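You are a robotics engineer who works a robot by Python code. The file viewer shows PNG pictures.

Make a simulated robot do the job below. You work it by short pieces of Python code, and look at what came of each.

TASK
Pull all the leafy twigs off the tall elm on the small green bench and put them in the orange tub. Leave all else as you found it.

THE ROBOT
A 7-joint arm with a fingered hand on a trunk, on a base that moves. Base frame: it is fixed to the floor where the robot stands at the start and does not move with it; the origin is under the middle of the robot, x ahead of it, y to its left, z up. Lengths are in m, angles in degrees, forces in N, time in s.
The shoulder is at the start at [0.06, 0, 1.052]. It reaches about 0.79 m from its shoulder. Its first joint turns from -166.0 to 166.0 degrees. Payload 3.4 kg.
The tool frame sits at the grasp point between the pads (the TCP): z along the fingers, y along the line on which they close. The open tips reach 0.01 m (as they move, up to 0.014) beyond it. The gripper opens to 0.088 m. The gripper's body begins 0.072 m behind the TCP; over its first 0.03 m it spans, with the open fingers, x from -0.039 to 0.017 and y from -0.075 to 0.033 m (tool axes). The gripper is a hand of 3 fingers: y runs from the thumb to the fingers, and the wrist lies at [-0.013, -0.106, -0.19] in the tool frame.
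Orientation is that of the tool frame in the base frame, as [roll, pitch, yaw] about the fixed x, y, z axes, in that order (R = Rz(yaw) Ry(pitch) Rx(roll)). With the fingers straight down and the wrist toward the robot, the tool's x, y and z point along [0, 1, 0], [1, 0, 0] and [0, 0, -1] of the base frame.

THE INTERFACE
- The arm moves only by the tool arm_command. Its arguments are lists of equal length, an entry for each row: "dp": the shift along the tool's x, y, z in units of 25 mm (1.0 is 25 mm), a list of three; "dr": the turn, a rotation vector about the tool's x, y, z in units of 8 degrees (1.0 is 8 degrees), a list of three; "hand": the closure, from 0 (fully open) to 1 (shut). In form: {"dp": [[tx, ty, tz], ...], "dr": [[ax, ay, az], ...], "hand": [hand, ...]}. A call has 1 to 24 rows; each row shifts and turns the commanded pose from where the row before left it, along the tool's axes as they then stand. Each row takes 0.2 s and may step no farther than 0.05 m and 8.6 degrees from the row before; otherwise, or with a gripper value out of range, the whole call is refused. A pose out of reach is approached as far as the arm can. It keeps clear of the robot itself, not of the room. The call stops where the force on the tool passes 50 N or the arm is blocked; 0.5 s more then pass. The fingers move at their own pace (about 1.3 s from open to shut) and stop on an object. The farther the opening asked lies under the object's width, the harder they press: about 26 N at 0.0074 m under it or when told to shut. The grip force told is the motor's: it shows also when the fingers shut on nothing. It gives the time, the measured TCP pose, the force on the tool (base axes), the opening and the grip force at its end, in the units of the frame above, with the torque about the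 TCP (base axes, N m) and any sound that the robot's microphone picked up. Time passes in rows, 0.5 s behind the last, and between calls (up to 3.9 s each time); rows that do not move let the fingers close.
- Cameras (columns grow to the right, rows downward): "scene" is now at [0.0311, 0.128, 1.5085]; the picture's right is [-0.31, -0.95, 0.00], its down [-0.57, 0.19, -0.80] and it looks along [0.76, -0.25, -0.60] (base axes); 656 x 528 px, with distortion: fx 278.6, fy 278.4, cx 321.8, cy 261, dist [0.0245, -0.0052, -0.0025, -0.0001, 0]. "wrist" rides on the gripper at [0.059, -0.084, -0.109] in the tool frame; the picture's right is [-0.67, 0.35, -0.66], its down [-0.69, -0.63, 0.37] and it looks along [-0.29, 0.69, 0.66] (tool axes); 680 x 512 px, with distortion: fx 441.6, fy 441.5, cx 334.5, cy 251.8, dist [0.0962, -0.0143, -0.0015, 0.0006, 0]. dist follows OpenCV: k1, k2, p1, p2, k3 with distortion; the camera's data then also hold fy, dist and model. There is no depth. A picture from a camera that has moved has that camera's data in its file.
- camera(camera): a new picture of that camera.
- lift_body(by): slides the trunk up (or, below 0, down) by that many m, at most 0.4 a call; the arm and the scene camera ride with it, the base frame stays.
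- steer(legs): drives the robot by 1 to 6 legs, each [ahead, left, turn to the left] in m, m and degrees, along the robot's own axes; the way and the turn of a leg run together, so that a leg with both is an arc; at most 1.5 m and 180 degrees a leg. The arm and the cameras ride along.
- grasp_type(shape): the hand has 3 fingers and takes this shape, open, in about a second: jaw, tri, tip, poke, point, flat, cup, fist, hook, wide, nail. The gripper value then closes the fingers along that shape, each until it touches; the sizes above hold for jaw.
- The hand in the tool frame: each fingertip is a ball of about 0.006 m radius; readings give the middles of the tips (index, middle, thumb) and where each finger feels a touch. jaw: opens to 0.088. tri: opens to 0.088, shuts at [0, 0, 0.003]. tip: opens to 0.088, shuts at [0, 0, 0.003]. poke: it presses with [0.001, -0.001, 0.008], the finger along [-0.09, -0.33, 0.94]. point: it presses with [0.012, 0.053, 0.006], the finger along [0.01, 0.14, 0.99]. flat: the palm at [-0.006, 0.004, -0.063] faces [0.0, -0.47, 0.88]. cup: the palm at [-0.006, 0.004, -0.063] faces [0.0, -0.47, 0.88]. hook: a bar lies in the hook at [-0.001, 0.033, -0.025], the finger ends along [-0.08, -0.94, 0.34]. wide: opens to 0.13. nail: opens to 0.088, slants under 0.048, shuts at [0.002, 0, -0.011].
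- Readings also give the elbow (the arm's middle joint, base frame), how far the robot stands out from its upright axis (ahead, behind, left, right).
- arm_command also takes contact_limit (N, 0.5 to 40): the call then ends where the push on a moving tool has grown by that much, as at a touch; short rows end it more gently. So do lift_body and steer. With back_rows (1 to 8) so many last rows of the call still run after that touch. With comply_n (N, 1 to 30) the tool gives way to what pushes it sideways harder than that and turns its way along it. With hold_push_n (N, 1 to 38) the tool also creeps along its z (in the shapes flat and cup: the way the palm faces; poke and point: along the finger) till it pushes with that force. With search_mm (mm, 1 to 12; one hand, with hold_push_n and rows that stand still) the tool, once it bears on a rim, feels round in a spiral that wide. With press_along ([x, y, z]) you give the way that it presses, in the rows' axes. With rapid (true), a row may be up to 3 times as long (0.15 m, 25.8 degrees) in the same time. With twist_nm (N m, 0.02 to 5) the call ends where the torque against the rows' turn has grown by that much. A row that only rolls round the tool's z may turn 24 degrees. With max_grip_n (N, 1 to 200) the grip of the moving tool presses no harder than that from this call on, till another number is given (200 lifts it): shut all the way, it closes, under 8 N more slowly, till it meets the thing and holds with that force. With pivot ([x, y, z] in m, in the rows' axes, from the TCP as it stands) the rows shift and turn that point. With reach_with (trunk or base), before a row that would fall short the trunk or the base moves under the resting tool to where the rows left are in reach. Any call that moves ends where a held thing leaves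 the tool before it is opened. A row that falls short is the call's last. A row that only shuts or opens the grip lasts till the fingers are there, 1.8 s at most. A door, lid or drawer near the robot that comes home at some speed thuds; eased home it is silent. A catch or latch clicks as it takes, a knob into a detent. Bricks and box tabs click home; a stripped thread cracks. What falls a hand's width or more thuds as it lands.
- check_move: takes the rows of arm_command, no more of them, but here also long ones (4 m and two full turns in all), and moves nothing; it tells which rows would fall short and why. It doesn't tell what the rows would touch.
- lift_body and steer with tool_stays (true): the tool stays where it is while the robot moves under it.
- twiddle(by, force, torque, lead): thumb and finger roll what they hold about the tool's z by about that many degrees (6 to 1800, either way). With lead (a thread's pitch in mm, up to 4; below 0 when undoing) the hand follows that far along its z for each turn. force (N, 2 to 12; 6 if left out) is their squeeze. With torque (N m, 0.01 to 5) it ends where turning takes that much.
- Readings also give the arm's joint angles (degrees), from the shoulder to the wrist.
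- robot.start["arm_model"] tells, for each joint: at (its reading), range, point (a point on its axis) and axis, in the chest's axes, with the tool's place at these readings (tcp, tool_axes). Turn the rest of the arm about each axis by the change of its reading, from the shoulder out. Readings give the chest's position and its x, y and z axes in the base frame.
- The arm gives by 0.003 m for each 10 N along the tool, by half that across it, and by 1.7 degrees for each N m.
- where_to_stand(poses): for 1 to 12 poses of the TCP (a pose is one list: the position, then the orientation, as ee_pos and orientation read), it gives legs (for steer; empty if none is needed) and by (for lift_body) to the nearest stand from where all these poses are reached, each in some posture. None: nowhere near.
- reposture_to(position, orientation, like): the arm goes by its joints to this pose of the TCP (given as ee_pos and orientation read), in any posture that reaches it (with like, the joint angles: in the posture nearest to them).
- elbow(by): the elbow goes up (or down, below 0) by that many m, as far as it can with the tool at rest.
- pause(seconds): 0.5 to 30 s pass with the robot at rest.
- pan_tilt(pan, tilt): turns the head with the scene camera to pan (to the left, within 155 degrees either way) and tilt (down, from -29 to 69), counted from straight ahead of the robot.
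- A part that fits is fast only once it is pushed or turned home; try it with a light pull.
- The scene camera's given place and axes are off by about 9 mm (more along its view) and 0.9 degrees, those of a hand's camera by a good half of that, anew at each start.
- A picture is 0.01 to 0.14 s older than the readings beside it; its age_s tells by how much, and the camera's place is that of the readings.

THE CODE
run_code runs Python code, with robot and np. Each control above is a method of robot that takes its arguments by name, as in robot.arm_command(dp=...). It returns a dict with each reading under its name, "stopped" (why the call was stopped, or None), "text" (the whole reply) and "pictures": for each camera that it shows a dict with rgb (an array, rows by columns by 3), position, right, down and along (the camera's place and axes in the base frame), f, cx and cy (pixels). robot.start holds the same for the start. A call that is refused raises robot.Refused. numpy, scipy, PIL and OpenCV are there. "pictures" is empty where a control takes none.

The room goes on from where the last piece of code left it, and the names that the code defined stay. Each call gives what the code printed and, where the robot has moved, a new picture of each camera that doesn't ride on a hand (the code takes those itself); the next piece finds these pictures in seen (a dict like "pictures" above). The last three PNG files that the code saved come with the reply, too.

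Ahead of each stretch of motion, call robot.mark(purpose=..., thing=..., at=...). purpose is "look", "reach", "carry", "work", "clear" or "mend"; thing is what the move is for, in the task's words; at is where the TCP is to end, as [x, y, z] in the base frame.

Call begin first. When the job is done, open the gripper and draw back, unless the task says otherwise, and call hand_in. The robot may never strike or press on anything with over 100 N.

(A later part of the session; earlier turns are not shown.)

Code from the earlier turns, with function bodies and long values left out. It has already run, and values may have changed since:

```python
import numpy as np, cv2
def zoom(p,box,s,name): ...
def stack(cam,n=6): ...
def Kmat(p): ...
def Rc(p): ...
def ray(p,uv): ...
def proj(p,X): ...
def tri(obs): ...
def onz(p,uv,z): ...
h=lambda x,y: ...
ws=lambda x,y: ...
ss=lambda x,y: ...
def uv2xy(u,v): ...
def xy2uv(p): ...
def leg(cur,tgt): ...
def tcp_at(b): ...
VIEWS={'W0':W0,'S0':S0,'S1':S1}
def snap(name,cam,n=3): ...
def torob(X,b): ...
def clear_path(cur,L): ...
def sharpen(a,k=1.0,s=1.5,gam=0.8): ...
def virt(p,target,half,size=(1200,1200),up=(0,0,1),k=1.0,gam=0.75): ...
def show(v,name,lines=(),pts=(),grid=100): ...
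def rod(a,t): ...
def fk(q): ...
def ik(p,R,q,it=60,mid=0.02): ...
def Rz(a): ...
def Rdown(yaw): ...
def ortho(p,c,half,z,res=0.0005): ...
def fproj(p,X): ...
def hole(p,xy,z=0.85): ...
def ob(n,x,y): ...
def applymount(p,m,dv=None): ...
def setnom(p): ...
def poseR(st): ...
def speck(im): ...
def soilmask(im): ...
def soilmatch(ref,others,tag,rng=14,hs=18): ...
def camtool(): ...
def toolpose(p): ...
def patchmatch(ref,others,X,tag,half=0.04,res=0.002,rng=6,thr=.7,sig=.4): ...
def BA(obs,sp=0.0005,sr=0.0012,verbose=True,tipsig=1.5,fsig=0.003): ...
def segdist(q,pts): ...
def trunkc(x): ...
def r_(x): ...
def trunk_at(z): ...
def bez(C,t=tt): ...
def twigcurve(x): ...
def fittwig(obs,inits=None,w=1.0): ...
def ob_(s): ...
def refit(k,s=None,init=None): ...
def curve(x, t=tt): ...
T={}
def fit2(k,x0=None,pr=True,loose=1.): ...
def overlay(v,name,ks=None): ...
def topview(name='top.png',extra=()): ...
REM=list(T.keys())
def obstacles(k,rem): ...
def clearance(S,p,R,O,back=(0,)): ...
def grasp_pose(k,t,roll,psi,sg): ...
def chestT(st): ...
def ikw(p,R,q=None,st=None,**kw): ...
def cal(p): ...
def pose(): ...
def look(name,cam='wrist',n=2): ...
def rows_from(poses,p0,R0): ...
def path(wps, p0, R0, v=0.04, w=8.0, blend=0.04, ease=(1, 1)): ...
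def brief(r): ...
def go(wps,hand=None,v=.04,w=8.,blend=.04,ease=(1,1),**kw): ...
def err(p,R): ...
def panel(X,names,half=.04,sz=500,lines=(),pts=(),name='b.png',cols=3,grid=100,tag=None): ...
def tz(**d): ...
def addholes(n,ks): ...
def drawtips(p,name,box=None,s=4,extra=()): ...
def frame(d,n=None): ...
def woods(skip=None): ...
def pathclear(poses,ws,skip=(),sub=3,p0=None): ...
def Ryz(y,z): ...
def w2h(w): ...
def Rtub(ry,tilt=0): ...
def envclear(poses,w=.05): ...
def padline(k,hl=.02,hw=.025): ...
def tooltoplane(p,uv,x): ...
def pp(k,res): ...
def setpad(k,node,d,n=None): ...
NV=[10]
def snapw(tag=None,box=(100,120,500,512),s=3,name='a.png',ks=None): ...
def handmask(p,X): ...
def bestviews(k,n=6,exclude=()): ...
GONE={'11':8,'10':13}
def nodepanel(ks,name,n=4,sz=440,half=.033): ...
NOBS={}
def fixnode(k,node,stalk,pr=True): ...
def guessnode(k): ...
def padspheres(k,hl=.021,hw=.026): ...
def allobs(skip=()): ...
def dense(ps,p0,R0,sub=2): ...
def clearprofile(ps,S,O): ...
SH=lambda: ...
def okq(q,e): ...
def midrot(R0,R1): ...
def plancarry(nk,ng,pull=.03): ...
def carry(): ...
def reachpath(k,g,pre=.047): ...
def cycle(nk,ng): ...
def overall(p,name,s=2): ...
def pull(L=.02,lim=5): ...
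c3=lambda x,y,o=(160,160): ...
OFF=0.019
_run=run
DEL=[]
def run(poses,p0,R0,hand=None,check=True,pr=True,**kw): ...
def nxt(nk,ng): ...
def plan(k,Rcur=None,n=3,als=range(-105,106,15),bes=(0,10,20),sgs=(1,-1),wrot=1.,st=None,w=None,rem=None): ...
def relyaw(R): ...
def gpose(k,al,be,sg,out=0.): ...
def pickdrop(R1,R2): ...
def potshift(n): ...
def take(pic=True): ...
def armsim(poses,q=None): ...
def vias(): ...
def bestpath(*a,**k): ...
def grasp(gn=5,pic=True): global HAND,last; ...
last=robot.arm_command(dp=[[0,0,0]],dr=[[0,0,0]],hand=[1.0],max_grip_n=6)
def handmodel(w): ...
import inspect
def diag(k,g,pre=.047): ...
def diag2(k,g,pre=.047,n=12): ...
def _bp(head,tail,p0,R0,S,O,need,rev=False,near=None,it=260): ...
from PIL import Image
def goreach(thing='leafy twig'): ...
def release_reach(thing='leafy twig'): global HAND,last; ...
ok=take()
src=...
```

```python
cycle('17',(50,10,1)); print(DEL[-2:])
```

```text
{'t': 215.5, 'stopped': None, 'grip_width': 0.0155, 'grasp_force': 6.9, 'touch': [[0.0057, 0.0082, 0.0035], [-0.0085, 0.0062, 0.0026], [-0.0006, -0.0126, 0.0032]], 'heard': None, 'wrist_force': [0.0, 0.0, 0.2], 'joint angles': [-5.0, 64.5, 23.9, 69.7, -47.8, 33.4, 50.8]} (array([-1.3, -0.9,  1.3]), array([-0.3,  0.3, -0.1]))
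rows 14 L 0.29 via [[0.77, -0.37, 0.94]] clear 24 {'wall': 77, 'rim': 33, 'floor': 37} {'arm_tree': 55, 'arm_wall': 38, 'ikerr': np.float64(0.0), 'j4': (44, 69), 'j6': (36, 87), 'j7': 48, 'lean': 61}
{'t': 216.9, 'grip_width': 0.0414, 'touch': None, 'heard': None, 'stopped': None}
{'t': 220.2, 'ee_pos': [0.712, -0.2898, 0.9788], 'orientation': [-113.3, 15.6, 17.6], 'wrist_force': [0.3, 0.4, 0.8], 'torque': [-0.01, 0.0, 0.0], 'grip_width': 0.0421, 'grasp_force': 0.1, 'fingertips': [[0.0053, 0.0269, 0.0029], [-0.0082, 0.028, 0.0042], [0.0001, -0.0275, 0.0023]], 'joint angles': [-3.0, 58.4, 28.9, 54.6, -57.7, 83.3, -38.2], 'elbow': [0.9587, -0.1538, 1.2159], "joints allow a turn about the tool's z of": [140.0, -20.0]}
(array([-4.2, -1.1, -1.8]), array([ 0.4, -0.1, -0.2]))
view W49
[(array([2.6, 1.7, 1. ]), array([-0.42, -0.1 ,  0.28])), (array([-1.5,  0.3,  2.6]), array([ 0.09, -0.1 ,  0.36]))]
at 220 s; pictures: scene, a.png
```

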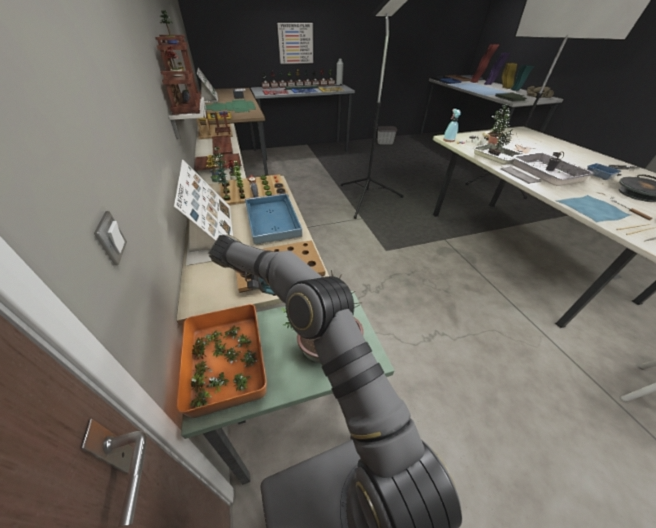

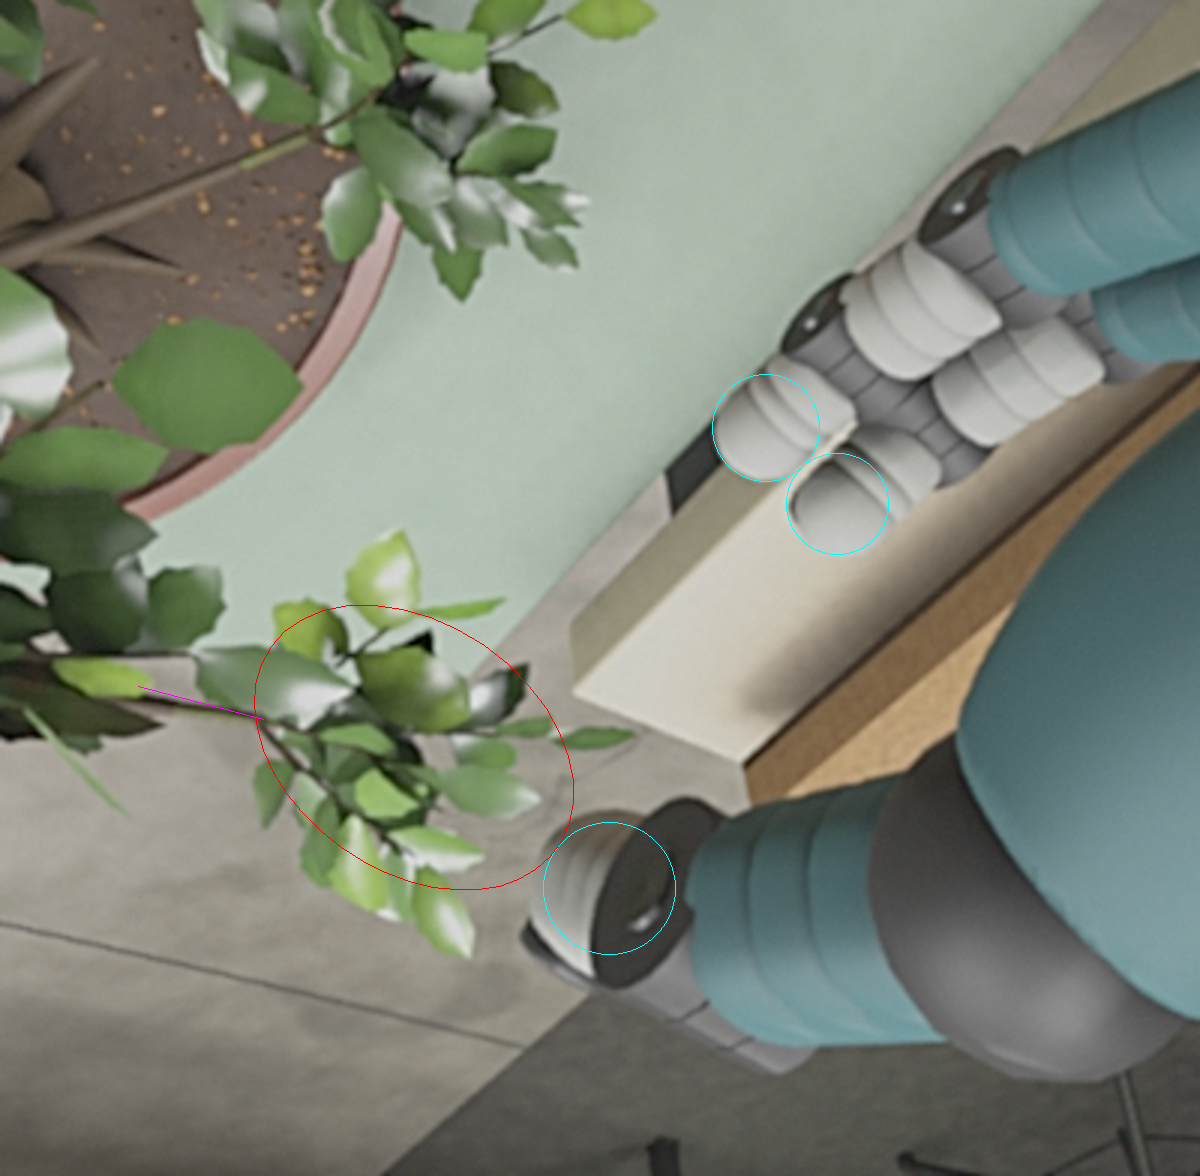

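```python
ok=take(); print(ok,REM)
if ok:
    for k in('15','18'): pp(k,plan(k,pose()[1],n=4,wrot=.3,als=range(-90,91,10),bes=(0,5,10,20)))
    nodepanel(['15','18'],'c.png')
```

```text
(array([-0.7,  1.7, -0.2]), array([-0. , -0.1, -0.1])) {'t': 222.7, 'stopped': None, 'touch': None, 'heard': None, 'wrist_force': [0.2, 0.4, 0.0]}
view W50
{'t': 224.9, 'stopped': None, 'grip_width': 0.0001, 'grasp_force': 0.1, 'fingertips': [[0.0047, 0.0032, 0.0045], [-0.0087, 0.0117, 0.0035], [-0.0004, -0.0052, 0.0032]], 'touch': None, 'heard': 'pop', 'mean force': [0.02, -0.02, 0.16], 'torque': [0.02, 0.01, -0.02]}
view W51
EMPTY
False ['9', '12', '14', '15', '16', '17', '18']
at 225 s; pictures: scene, a.png, b.png
```

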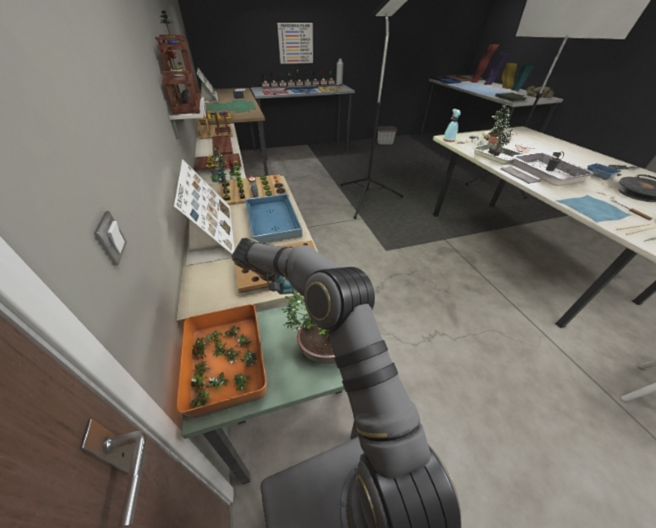

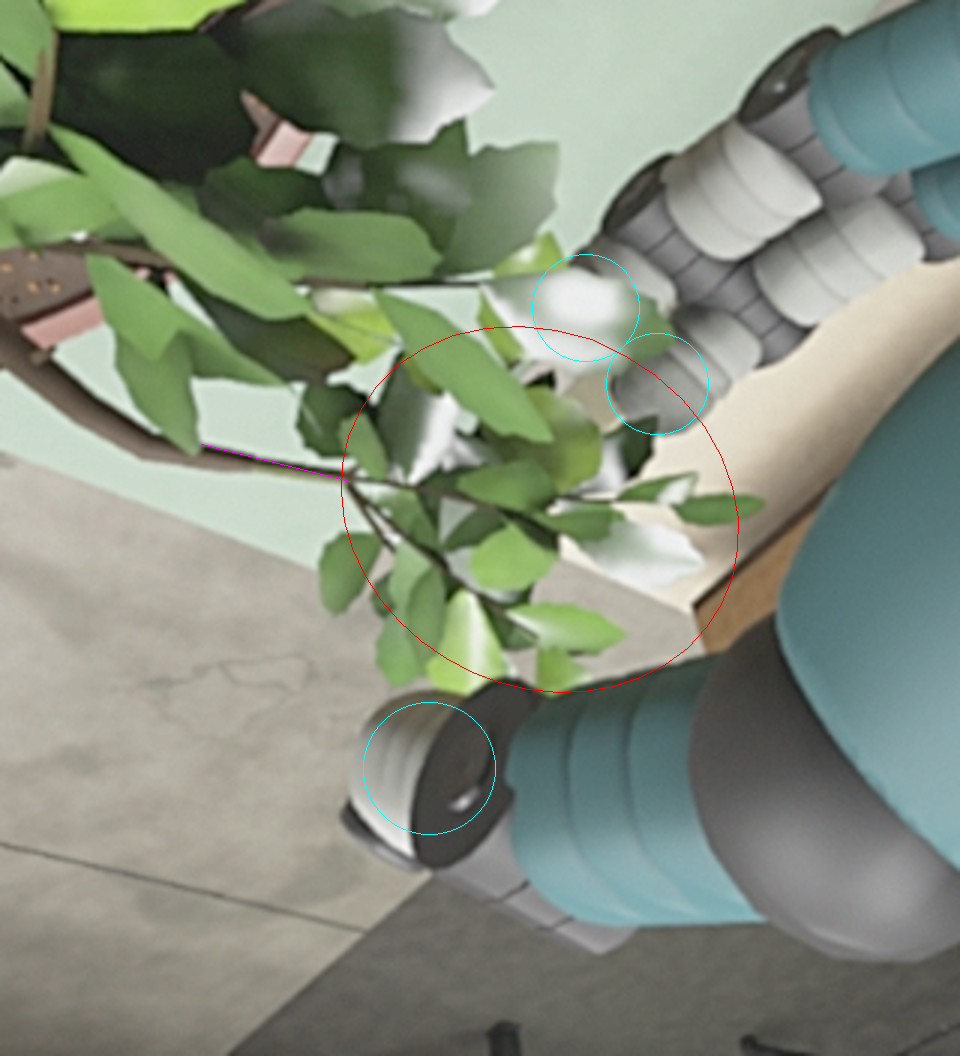

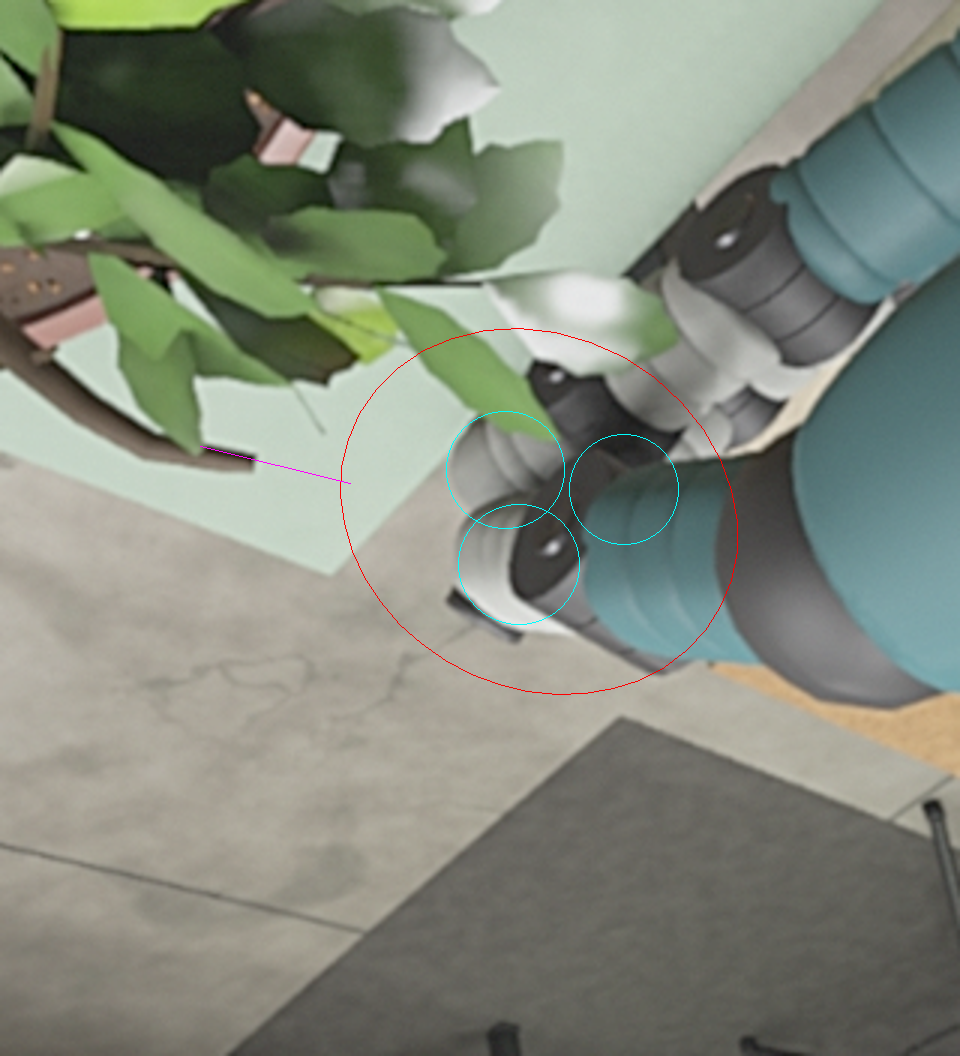

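```python
REM.remove('17'); GONE['17']=51
print(last['text'][-1500:])
p=VIEWS['W51']; Image.fromarray(p['rgb'].astype('uint8')).resize((1360,1024),Image.LANCZOS).save('a.png')
s=look('S17','scene',4); Image.fromarray(s['rgb'].astype('uint8')).crop((160,200,440,500)).resize((1120,1200),Image.LANCZOS).save('b.png')
```

```text
t: 224.9
ee_pos: [0.698, -0.2475, 0.9642]
orientation: [-113.7, 15.6, 17.6]
wrist_force: [0.6, 0.4, 0.1]
mean force: [0.02, -0.02, 0.16]
torque: [0.02, 0.01, -0.02]
grip_width: 0.0001
grasp_force: 0.1
shape: jaw
fingertips: [[0.0047, 0.0032, 0.0045], [-0.0087, 0.0117, 0.0035], [-0.0004, -0.0052, 0.0032]]
joint angles: [3.8, 53.2, 27.9, 66.5, -57.4, 76.0, -37.0]
elbow: [0.9498, -0.1266, 1.2363]
joints allow a turn about the tool's z of: [160.0, -30.0]
trunk travel left (down, up): [-0.575, 0.015]
robot x, y, heading: [1.1944, 0.0245, -149.2]
stands out: [0.621, 0.268, 0.27, 0.279]
chest position: [1.1968, 0.0223, 1.1022]
chest axes: [[-0.8587, -0.5124, -0.0001], [0.5124, -0.8587, -0.0006], [0.0002, -0.0006, 1.0]]
head pan, tilt: [-20.1, 41.9]
heard: pop
at 225 s; pictures: a.png, b.png
```

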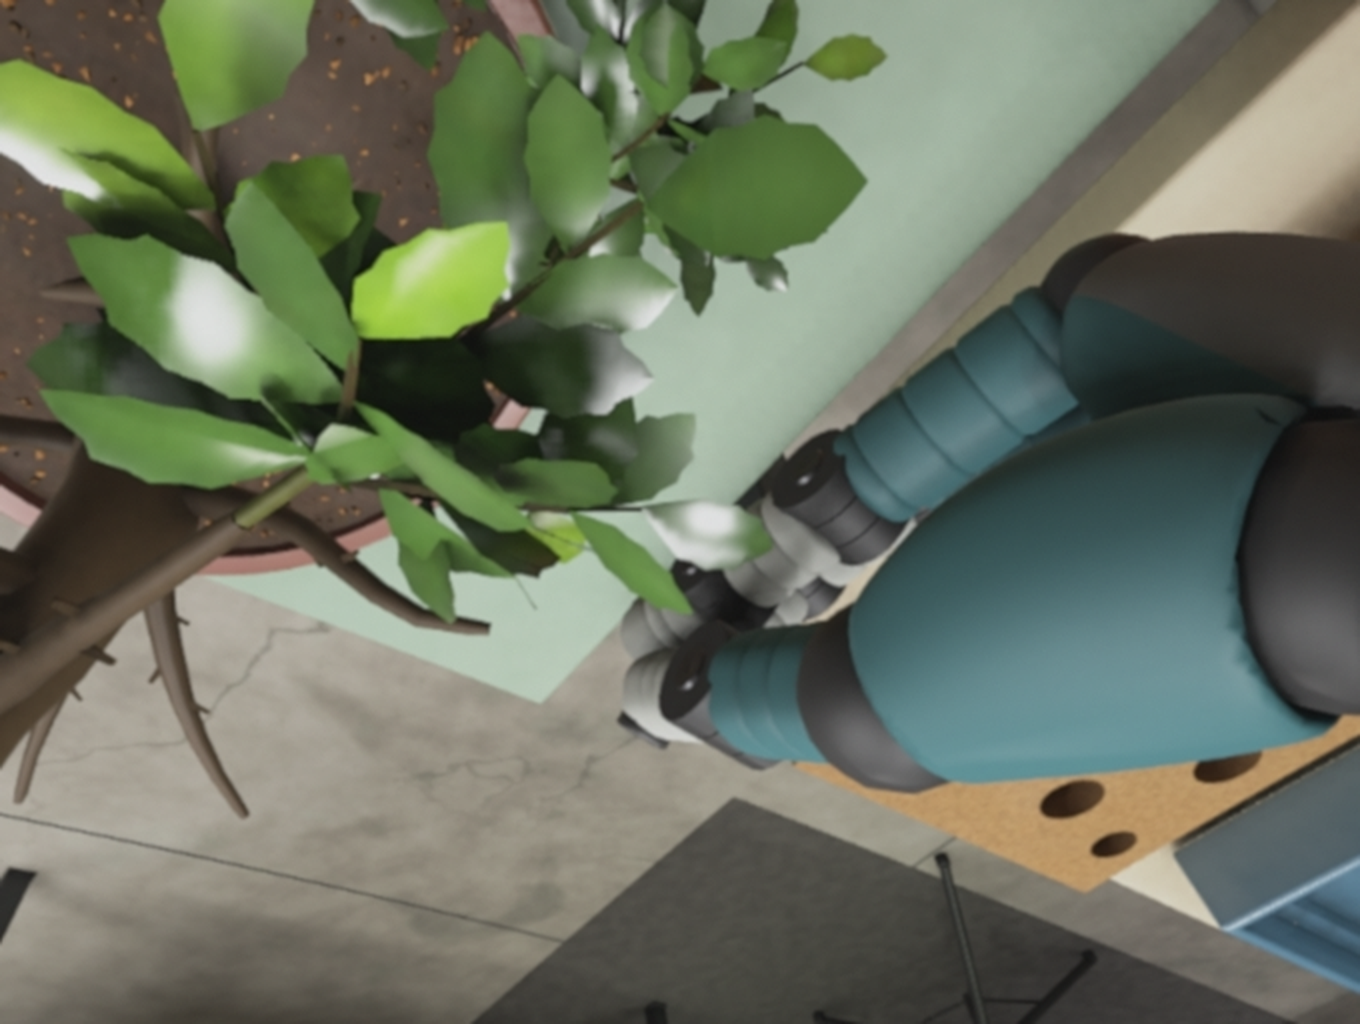

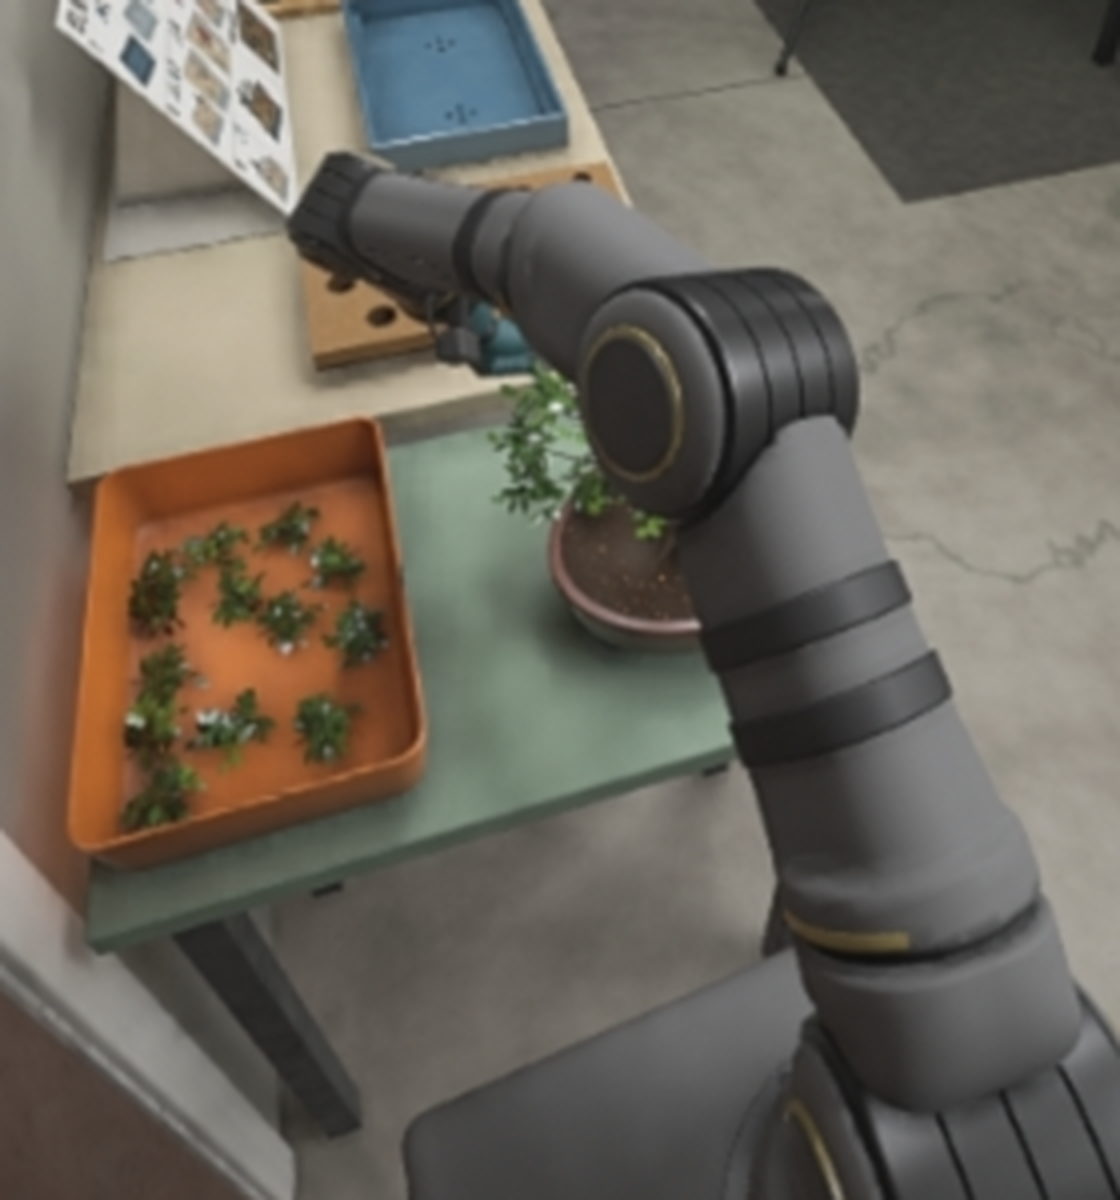

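```python
p=look('W52',n=3); NV[0]=53
a=VIEWS['W50']['rgb'].astype(float); b=p['rgb'].astype(float)
import cv2
g=(a.mean((0,1))/b.mean((0,1))); d=np.abs(cv2.GaussianBlur(a,(0,0),1)-cv2.GaussianBlur(b*g,(0,0),1)).sum(2)
Image.fromarray(np.clip(d*3,0,255).astype('uint8')).resize((1360,1024)).save('a.png')
Image.fromarray(np.hstack([a[0:400,200:520],b[0:400,200:520]]).astype('uint8')).resize((1920,1200),Image.LANCZOS).save('b.png')
Image.fromarray(VIEWS['W49']['rgb'].astype('uint8')).resize((1360,1024),Image.LANCZOS).save('c.png')
```

```text
at 225 s; pictures: a.png, b.png, c.png
```

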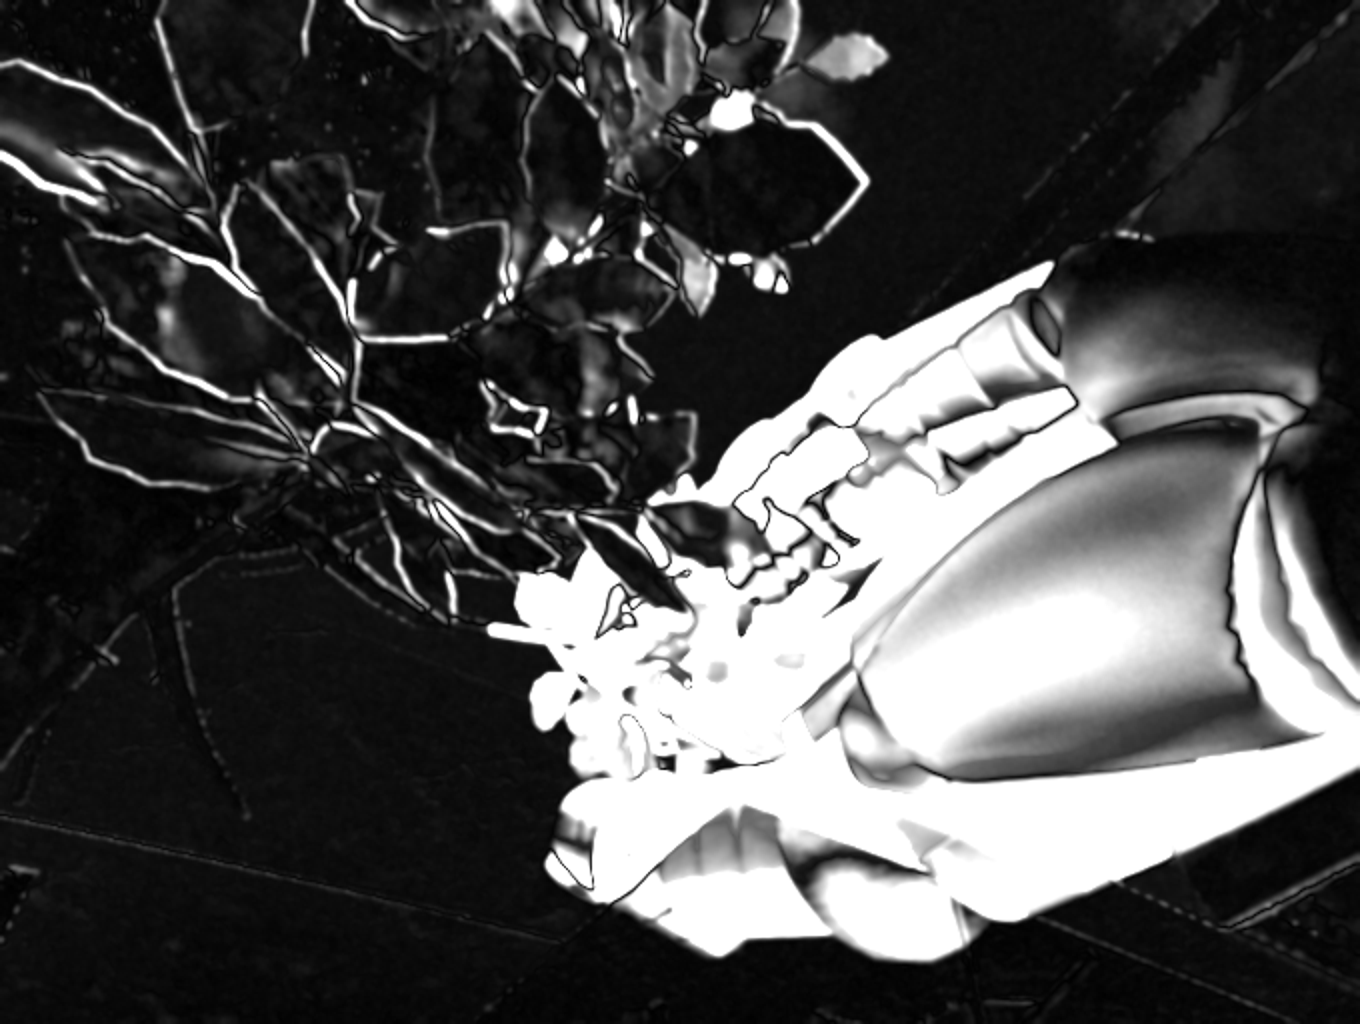

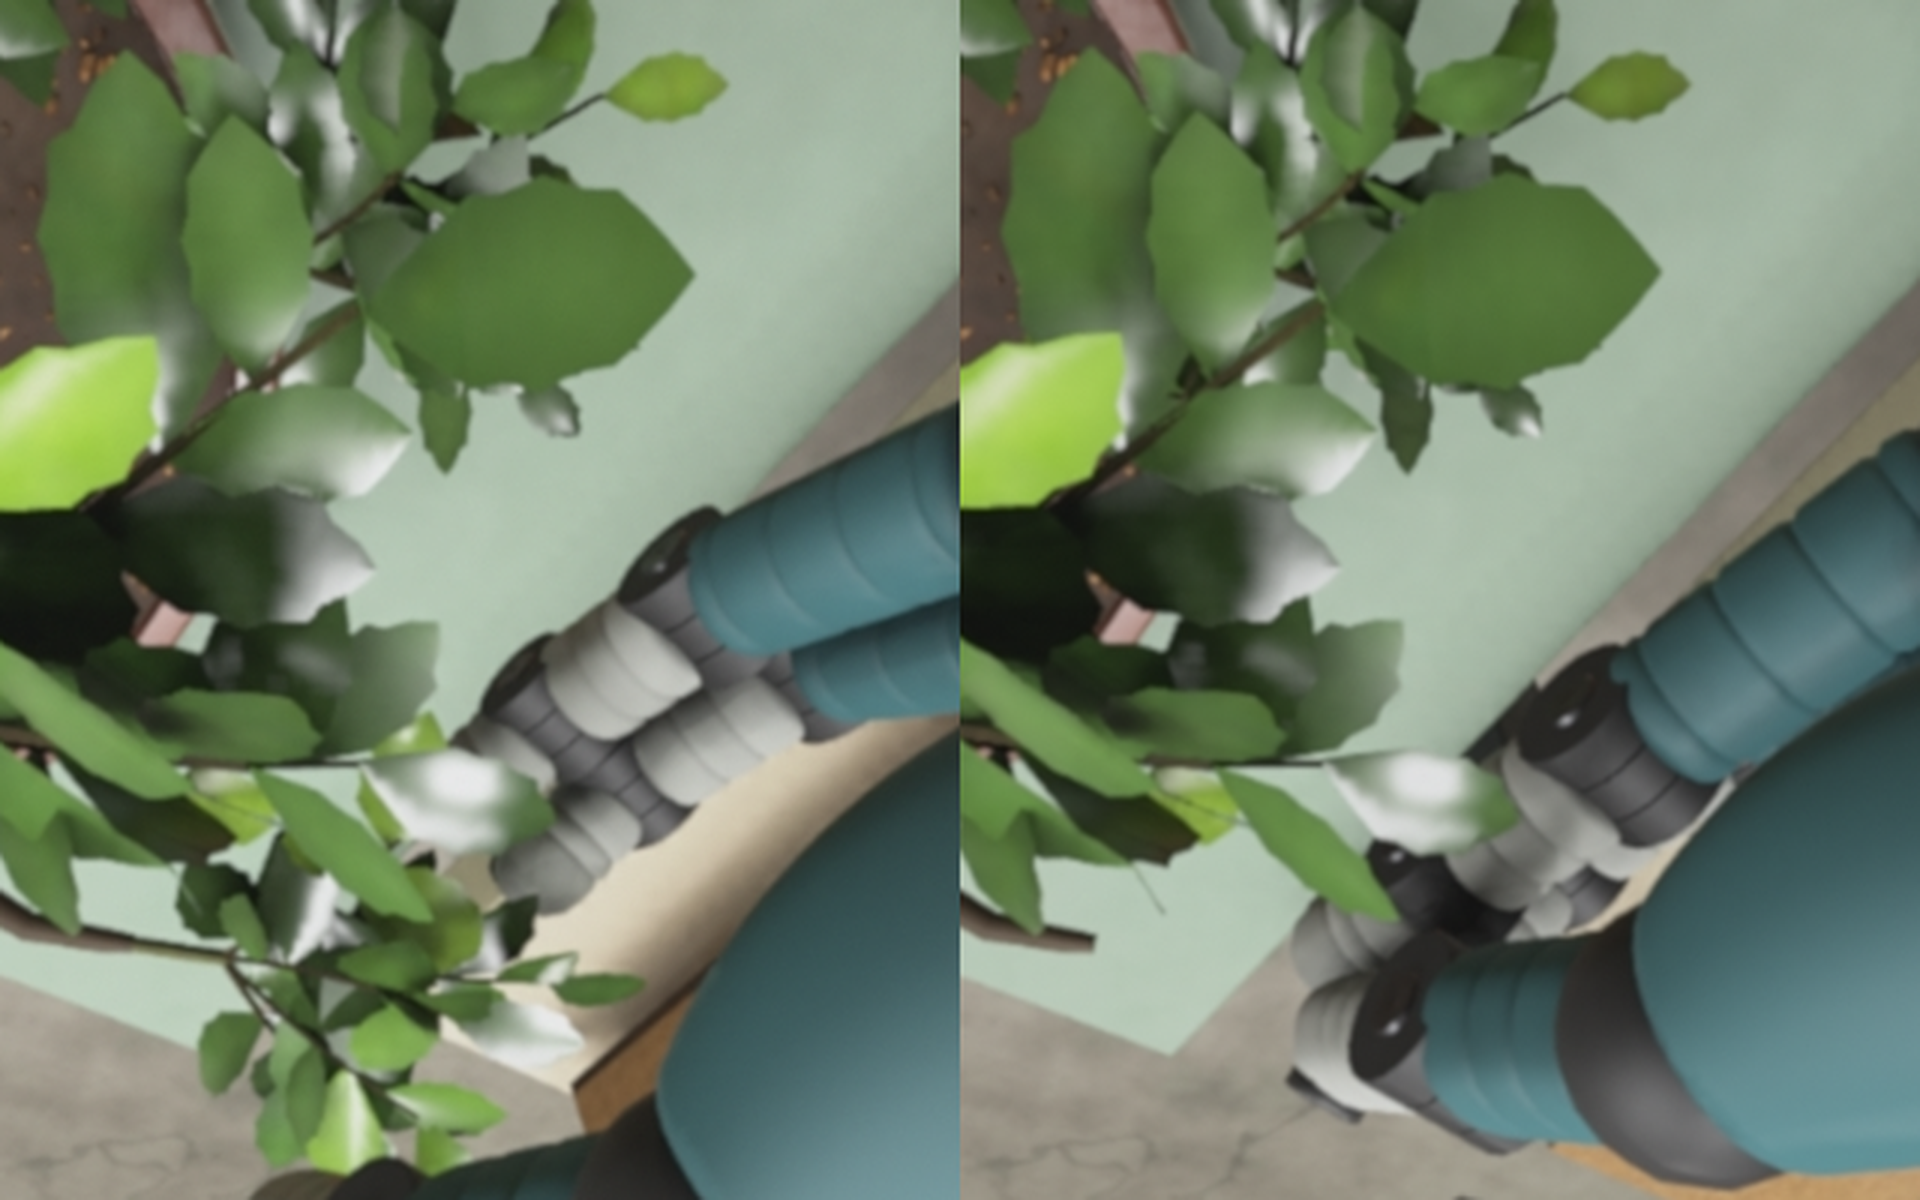

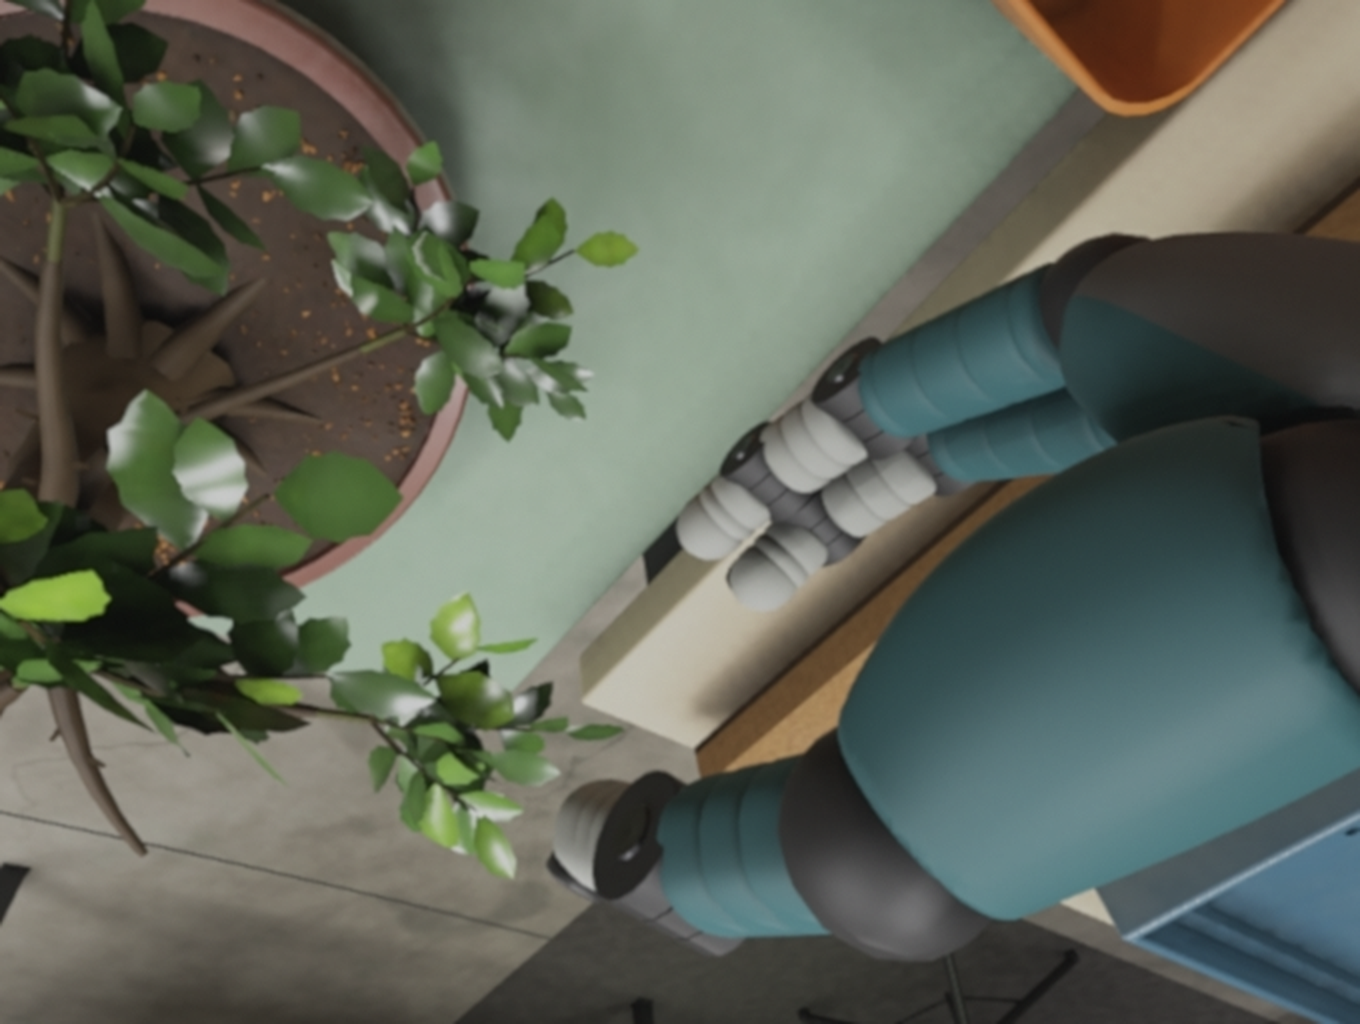

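```python
p=VIEWS['W52']
for z in(.96,.9,.85,.825,.77): print(z,fproj(p,np.array([[.696,-.244,z]])).round()*2)
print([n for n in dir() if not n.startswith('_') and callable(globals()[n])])
print(OFF, {k:T[k] for k in list(T)[:2]})
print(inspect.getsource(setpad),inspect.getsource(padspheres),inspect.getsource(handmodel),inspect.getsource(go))
```

```text
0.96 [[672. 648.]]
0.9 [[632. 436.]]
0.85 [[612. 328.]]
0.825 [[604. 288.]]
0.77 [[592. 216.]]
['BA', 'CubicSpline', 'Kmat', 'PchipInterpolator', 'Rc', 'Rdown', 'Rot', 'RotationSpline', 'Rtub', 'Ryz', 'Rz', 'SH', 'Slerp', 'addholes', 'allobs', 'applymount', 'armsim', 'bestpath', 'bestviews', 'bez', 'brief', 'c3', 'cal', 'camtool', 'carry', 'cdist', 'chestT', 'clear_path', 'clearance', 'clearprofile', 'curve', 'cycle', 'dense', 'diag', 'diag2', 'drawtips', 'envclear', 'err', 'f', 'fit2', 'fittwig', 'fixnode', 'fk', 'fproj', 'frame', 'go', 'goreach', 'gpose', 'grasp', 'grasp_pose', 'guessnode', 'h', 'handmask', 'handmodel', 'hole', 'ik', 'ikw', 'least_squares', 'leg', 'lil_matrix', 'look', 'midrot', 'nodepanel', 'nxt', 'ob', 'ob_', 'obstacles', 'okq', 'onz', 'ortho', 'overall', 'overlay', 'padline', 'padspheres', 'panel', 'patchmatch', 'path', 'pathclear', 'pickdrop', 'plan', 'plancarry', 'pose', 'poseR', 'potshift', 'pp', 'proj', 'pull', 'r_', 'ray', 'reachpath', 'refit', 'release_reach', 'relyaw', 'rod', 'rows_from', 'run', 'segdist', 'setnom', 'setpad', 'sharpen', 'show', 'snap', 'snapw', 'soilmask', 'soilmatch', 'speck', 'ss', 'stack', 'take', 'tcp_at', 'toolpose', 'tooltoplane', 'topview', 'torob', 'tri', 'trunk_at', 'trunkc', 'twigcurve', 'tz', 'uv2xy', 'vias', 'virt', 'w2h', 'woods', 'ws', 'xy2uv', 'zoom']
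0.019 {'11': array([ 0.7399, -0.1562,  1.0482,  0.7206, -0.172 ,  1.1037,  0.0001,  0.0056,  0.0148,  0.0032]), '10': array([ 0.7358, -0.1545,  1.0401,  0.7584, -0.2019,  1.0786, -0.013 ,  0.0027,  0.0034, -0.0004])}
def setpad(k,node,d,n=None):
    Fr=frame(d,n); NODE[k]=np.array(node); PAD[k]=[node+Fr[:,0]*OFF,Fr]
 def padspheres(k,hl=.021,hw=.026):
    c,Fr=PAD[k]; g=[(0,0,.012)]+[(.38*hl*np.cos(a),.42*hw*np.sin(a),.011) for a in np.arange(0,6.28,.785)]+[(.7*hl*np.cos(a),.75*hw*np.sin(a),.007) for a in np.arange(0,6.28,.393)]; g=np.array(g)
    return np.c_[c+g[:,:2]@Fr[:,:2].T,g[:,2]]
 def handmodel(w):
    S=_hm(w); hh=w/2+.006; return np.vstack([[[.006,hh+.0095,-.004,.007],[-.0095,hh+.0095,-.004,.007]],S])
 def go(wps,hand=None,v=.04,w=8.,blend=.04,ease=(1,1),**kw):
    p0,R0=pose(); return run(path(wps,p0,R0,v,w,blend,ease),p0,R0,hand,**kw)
at 225 s; pictures: none, as the robot has not moved
```

```python
for k in('15','18'): pp(k,plan(k,pose()[1],n=4,wrot=.3,als=range(-90,91,10),bes=(0,5,10,20)))
nodepanel(['15','18'],'c.png')
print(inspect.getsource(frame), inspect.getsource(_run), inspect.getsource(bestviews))
```

```text
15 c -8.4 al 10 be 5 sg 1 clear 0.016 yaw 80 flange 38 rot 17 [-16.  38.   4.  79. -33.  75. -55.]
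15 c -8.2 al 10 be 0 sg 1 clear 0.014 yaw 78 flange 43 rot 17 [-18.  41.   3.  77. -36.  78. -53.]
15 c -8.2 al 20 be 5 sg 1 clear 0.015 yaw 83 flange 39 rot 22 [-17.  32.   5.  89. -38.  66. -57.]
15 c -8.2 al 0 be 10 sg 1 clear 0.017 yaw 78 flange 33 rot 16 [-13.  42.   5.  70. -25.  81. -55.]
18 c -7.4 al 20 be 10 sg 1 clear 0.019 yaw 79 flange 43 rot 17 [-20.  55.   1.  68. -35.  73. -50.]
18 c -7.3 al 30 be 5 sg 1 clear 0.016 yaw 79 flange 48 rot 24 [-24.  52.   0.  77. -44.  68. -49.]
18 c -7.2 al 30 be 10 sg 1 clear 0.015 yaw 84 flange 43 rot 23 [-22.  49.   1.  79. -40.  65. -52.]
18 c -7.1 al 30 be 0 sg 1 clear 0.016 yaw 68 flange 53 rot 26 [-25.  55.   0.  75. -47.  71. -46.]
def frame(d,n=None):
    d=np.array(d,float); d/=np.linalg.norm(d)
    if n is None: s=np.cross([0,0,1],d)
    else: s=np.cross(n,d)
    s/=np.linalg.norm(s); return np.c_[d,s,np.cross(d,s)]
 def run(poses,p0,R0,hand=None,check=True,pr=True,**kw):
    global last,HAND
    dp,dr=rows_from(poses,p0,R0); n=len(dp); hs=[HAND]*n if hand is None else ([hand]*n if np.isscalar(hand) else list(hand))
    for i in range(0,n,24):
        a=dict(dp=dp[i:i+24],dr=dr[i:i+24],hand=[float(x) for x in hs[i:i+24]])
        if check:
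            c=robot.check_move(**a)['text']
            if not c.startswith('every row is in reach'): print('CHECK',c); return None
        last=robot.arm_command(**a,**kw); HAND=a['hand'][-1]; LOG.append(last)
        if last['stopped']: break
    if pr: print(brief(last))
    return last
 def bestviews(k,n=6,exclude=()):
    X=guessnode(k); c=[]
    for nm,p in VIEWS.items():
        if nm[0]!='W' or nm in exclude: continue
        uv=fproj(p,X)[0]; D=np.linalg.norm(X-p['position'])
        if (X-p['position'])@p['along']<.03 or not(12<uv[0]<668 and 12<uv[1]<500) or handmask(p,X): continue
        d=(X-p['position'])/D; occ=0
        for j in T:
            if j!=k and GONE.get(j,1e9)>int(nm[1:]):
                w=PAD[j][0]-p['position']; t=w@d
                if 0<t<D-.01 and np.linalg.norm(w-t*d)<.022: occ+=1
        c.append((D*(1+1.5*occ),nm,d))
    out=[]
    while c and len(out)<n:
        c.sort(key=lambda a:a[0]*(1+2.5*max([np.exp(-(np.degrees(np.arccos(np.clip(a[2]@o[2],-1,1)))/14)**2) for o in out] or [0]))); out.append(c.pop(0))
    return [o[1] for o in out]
at 225 s; pictures: c.png
```

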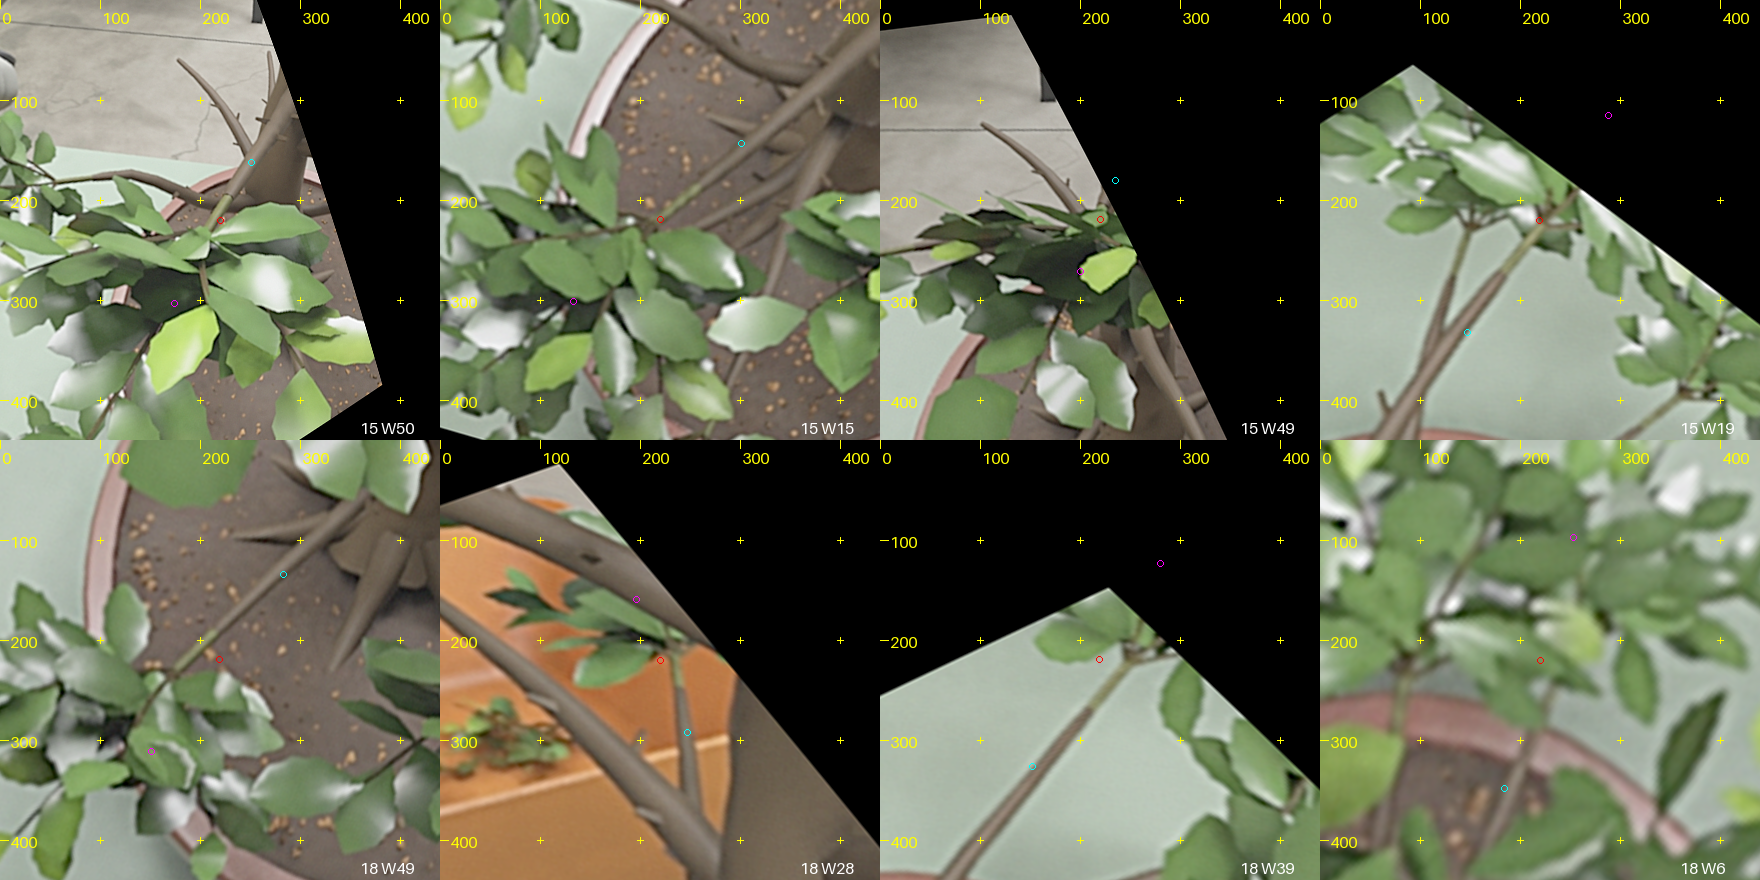

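```python
fixnode('15',{'W50':(211,231),'W15':(207,229)},{'W50':(228,190),'W15':(255,188)})
print({k:[(v.get('name'),q) for v,q in NOBS['18']['n']] for k in['18']}, NOBS['18']['X0'])
NOBS['18']['n']=[]; NOBS['18']['s']=[]; NOBS['18']['X0']=guessnode('18').copy()
fixnode('18',{'W49':(168,238),'W39':(252,217),'W28':(229,197)},{'W49':(212,198),'W39':(212,265),'W28':(236,240)})
nodepanel(['18','16','14'],'c.png')
```

```text
15 cost 5.2 node [ 0.7648 -0.2375  0.9935] dn [-3.2  2.  -0.8] dc [-0.5 -1.1 -3.8] az 288 el 13 sd [0.5 0.5 1.2]
{'18': [(None, array([197., 135.])), (None, array([232., 168.])), (None, array([228., 272.]))]} [ 0.7522 -0.2574  0.912 ]
18 cost 6.6 node [ 0.7532 -0.2621  0.918 ] dn [-3.  -6.   0.1] dc [ 5.1 -5.7 -0.8] az 271 el 9 sd [0.6 0.8 0.9]
at 225 s; pictures: c.png
```

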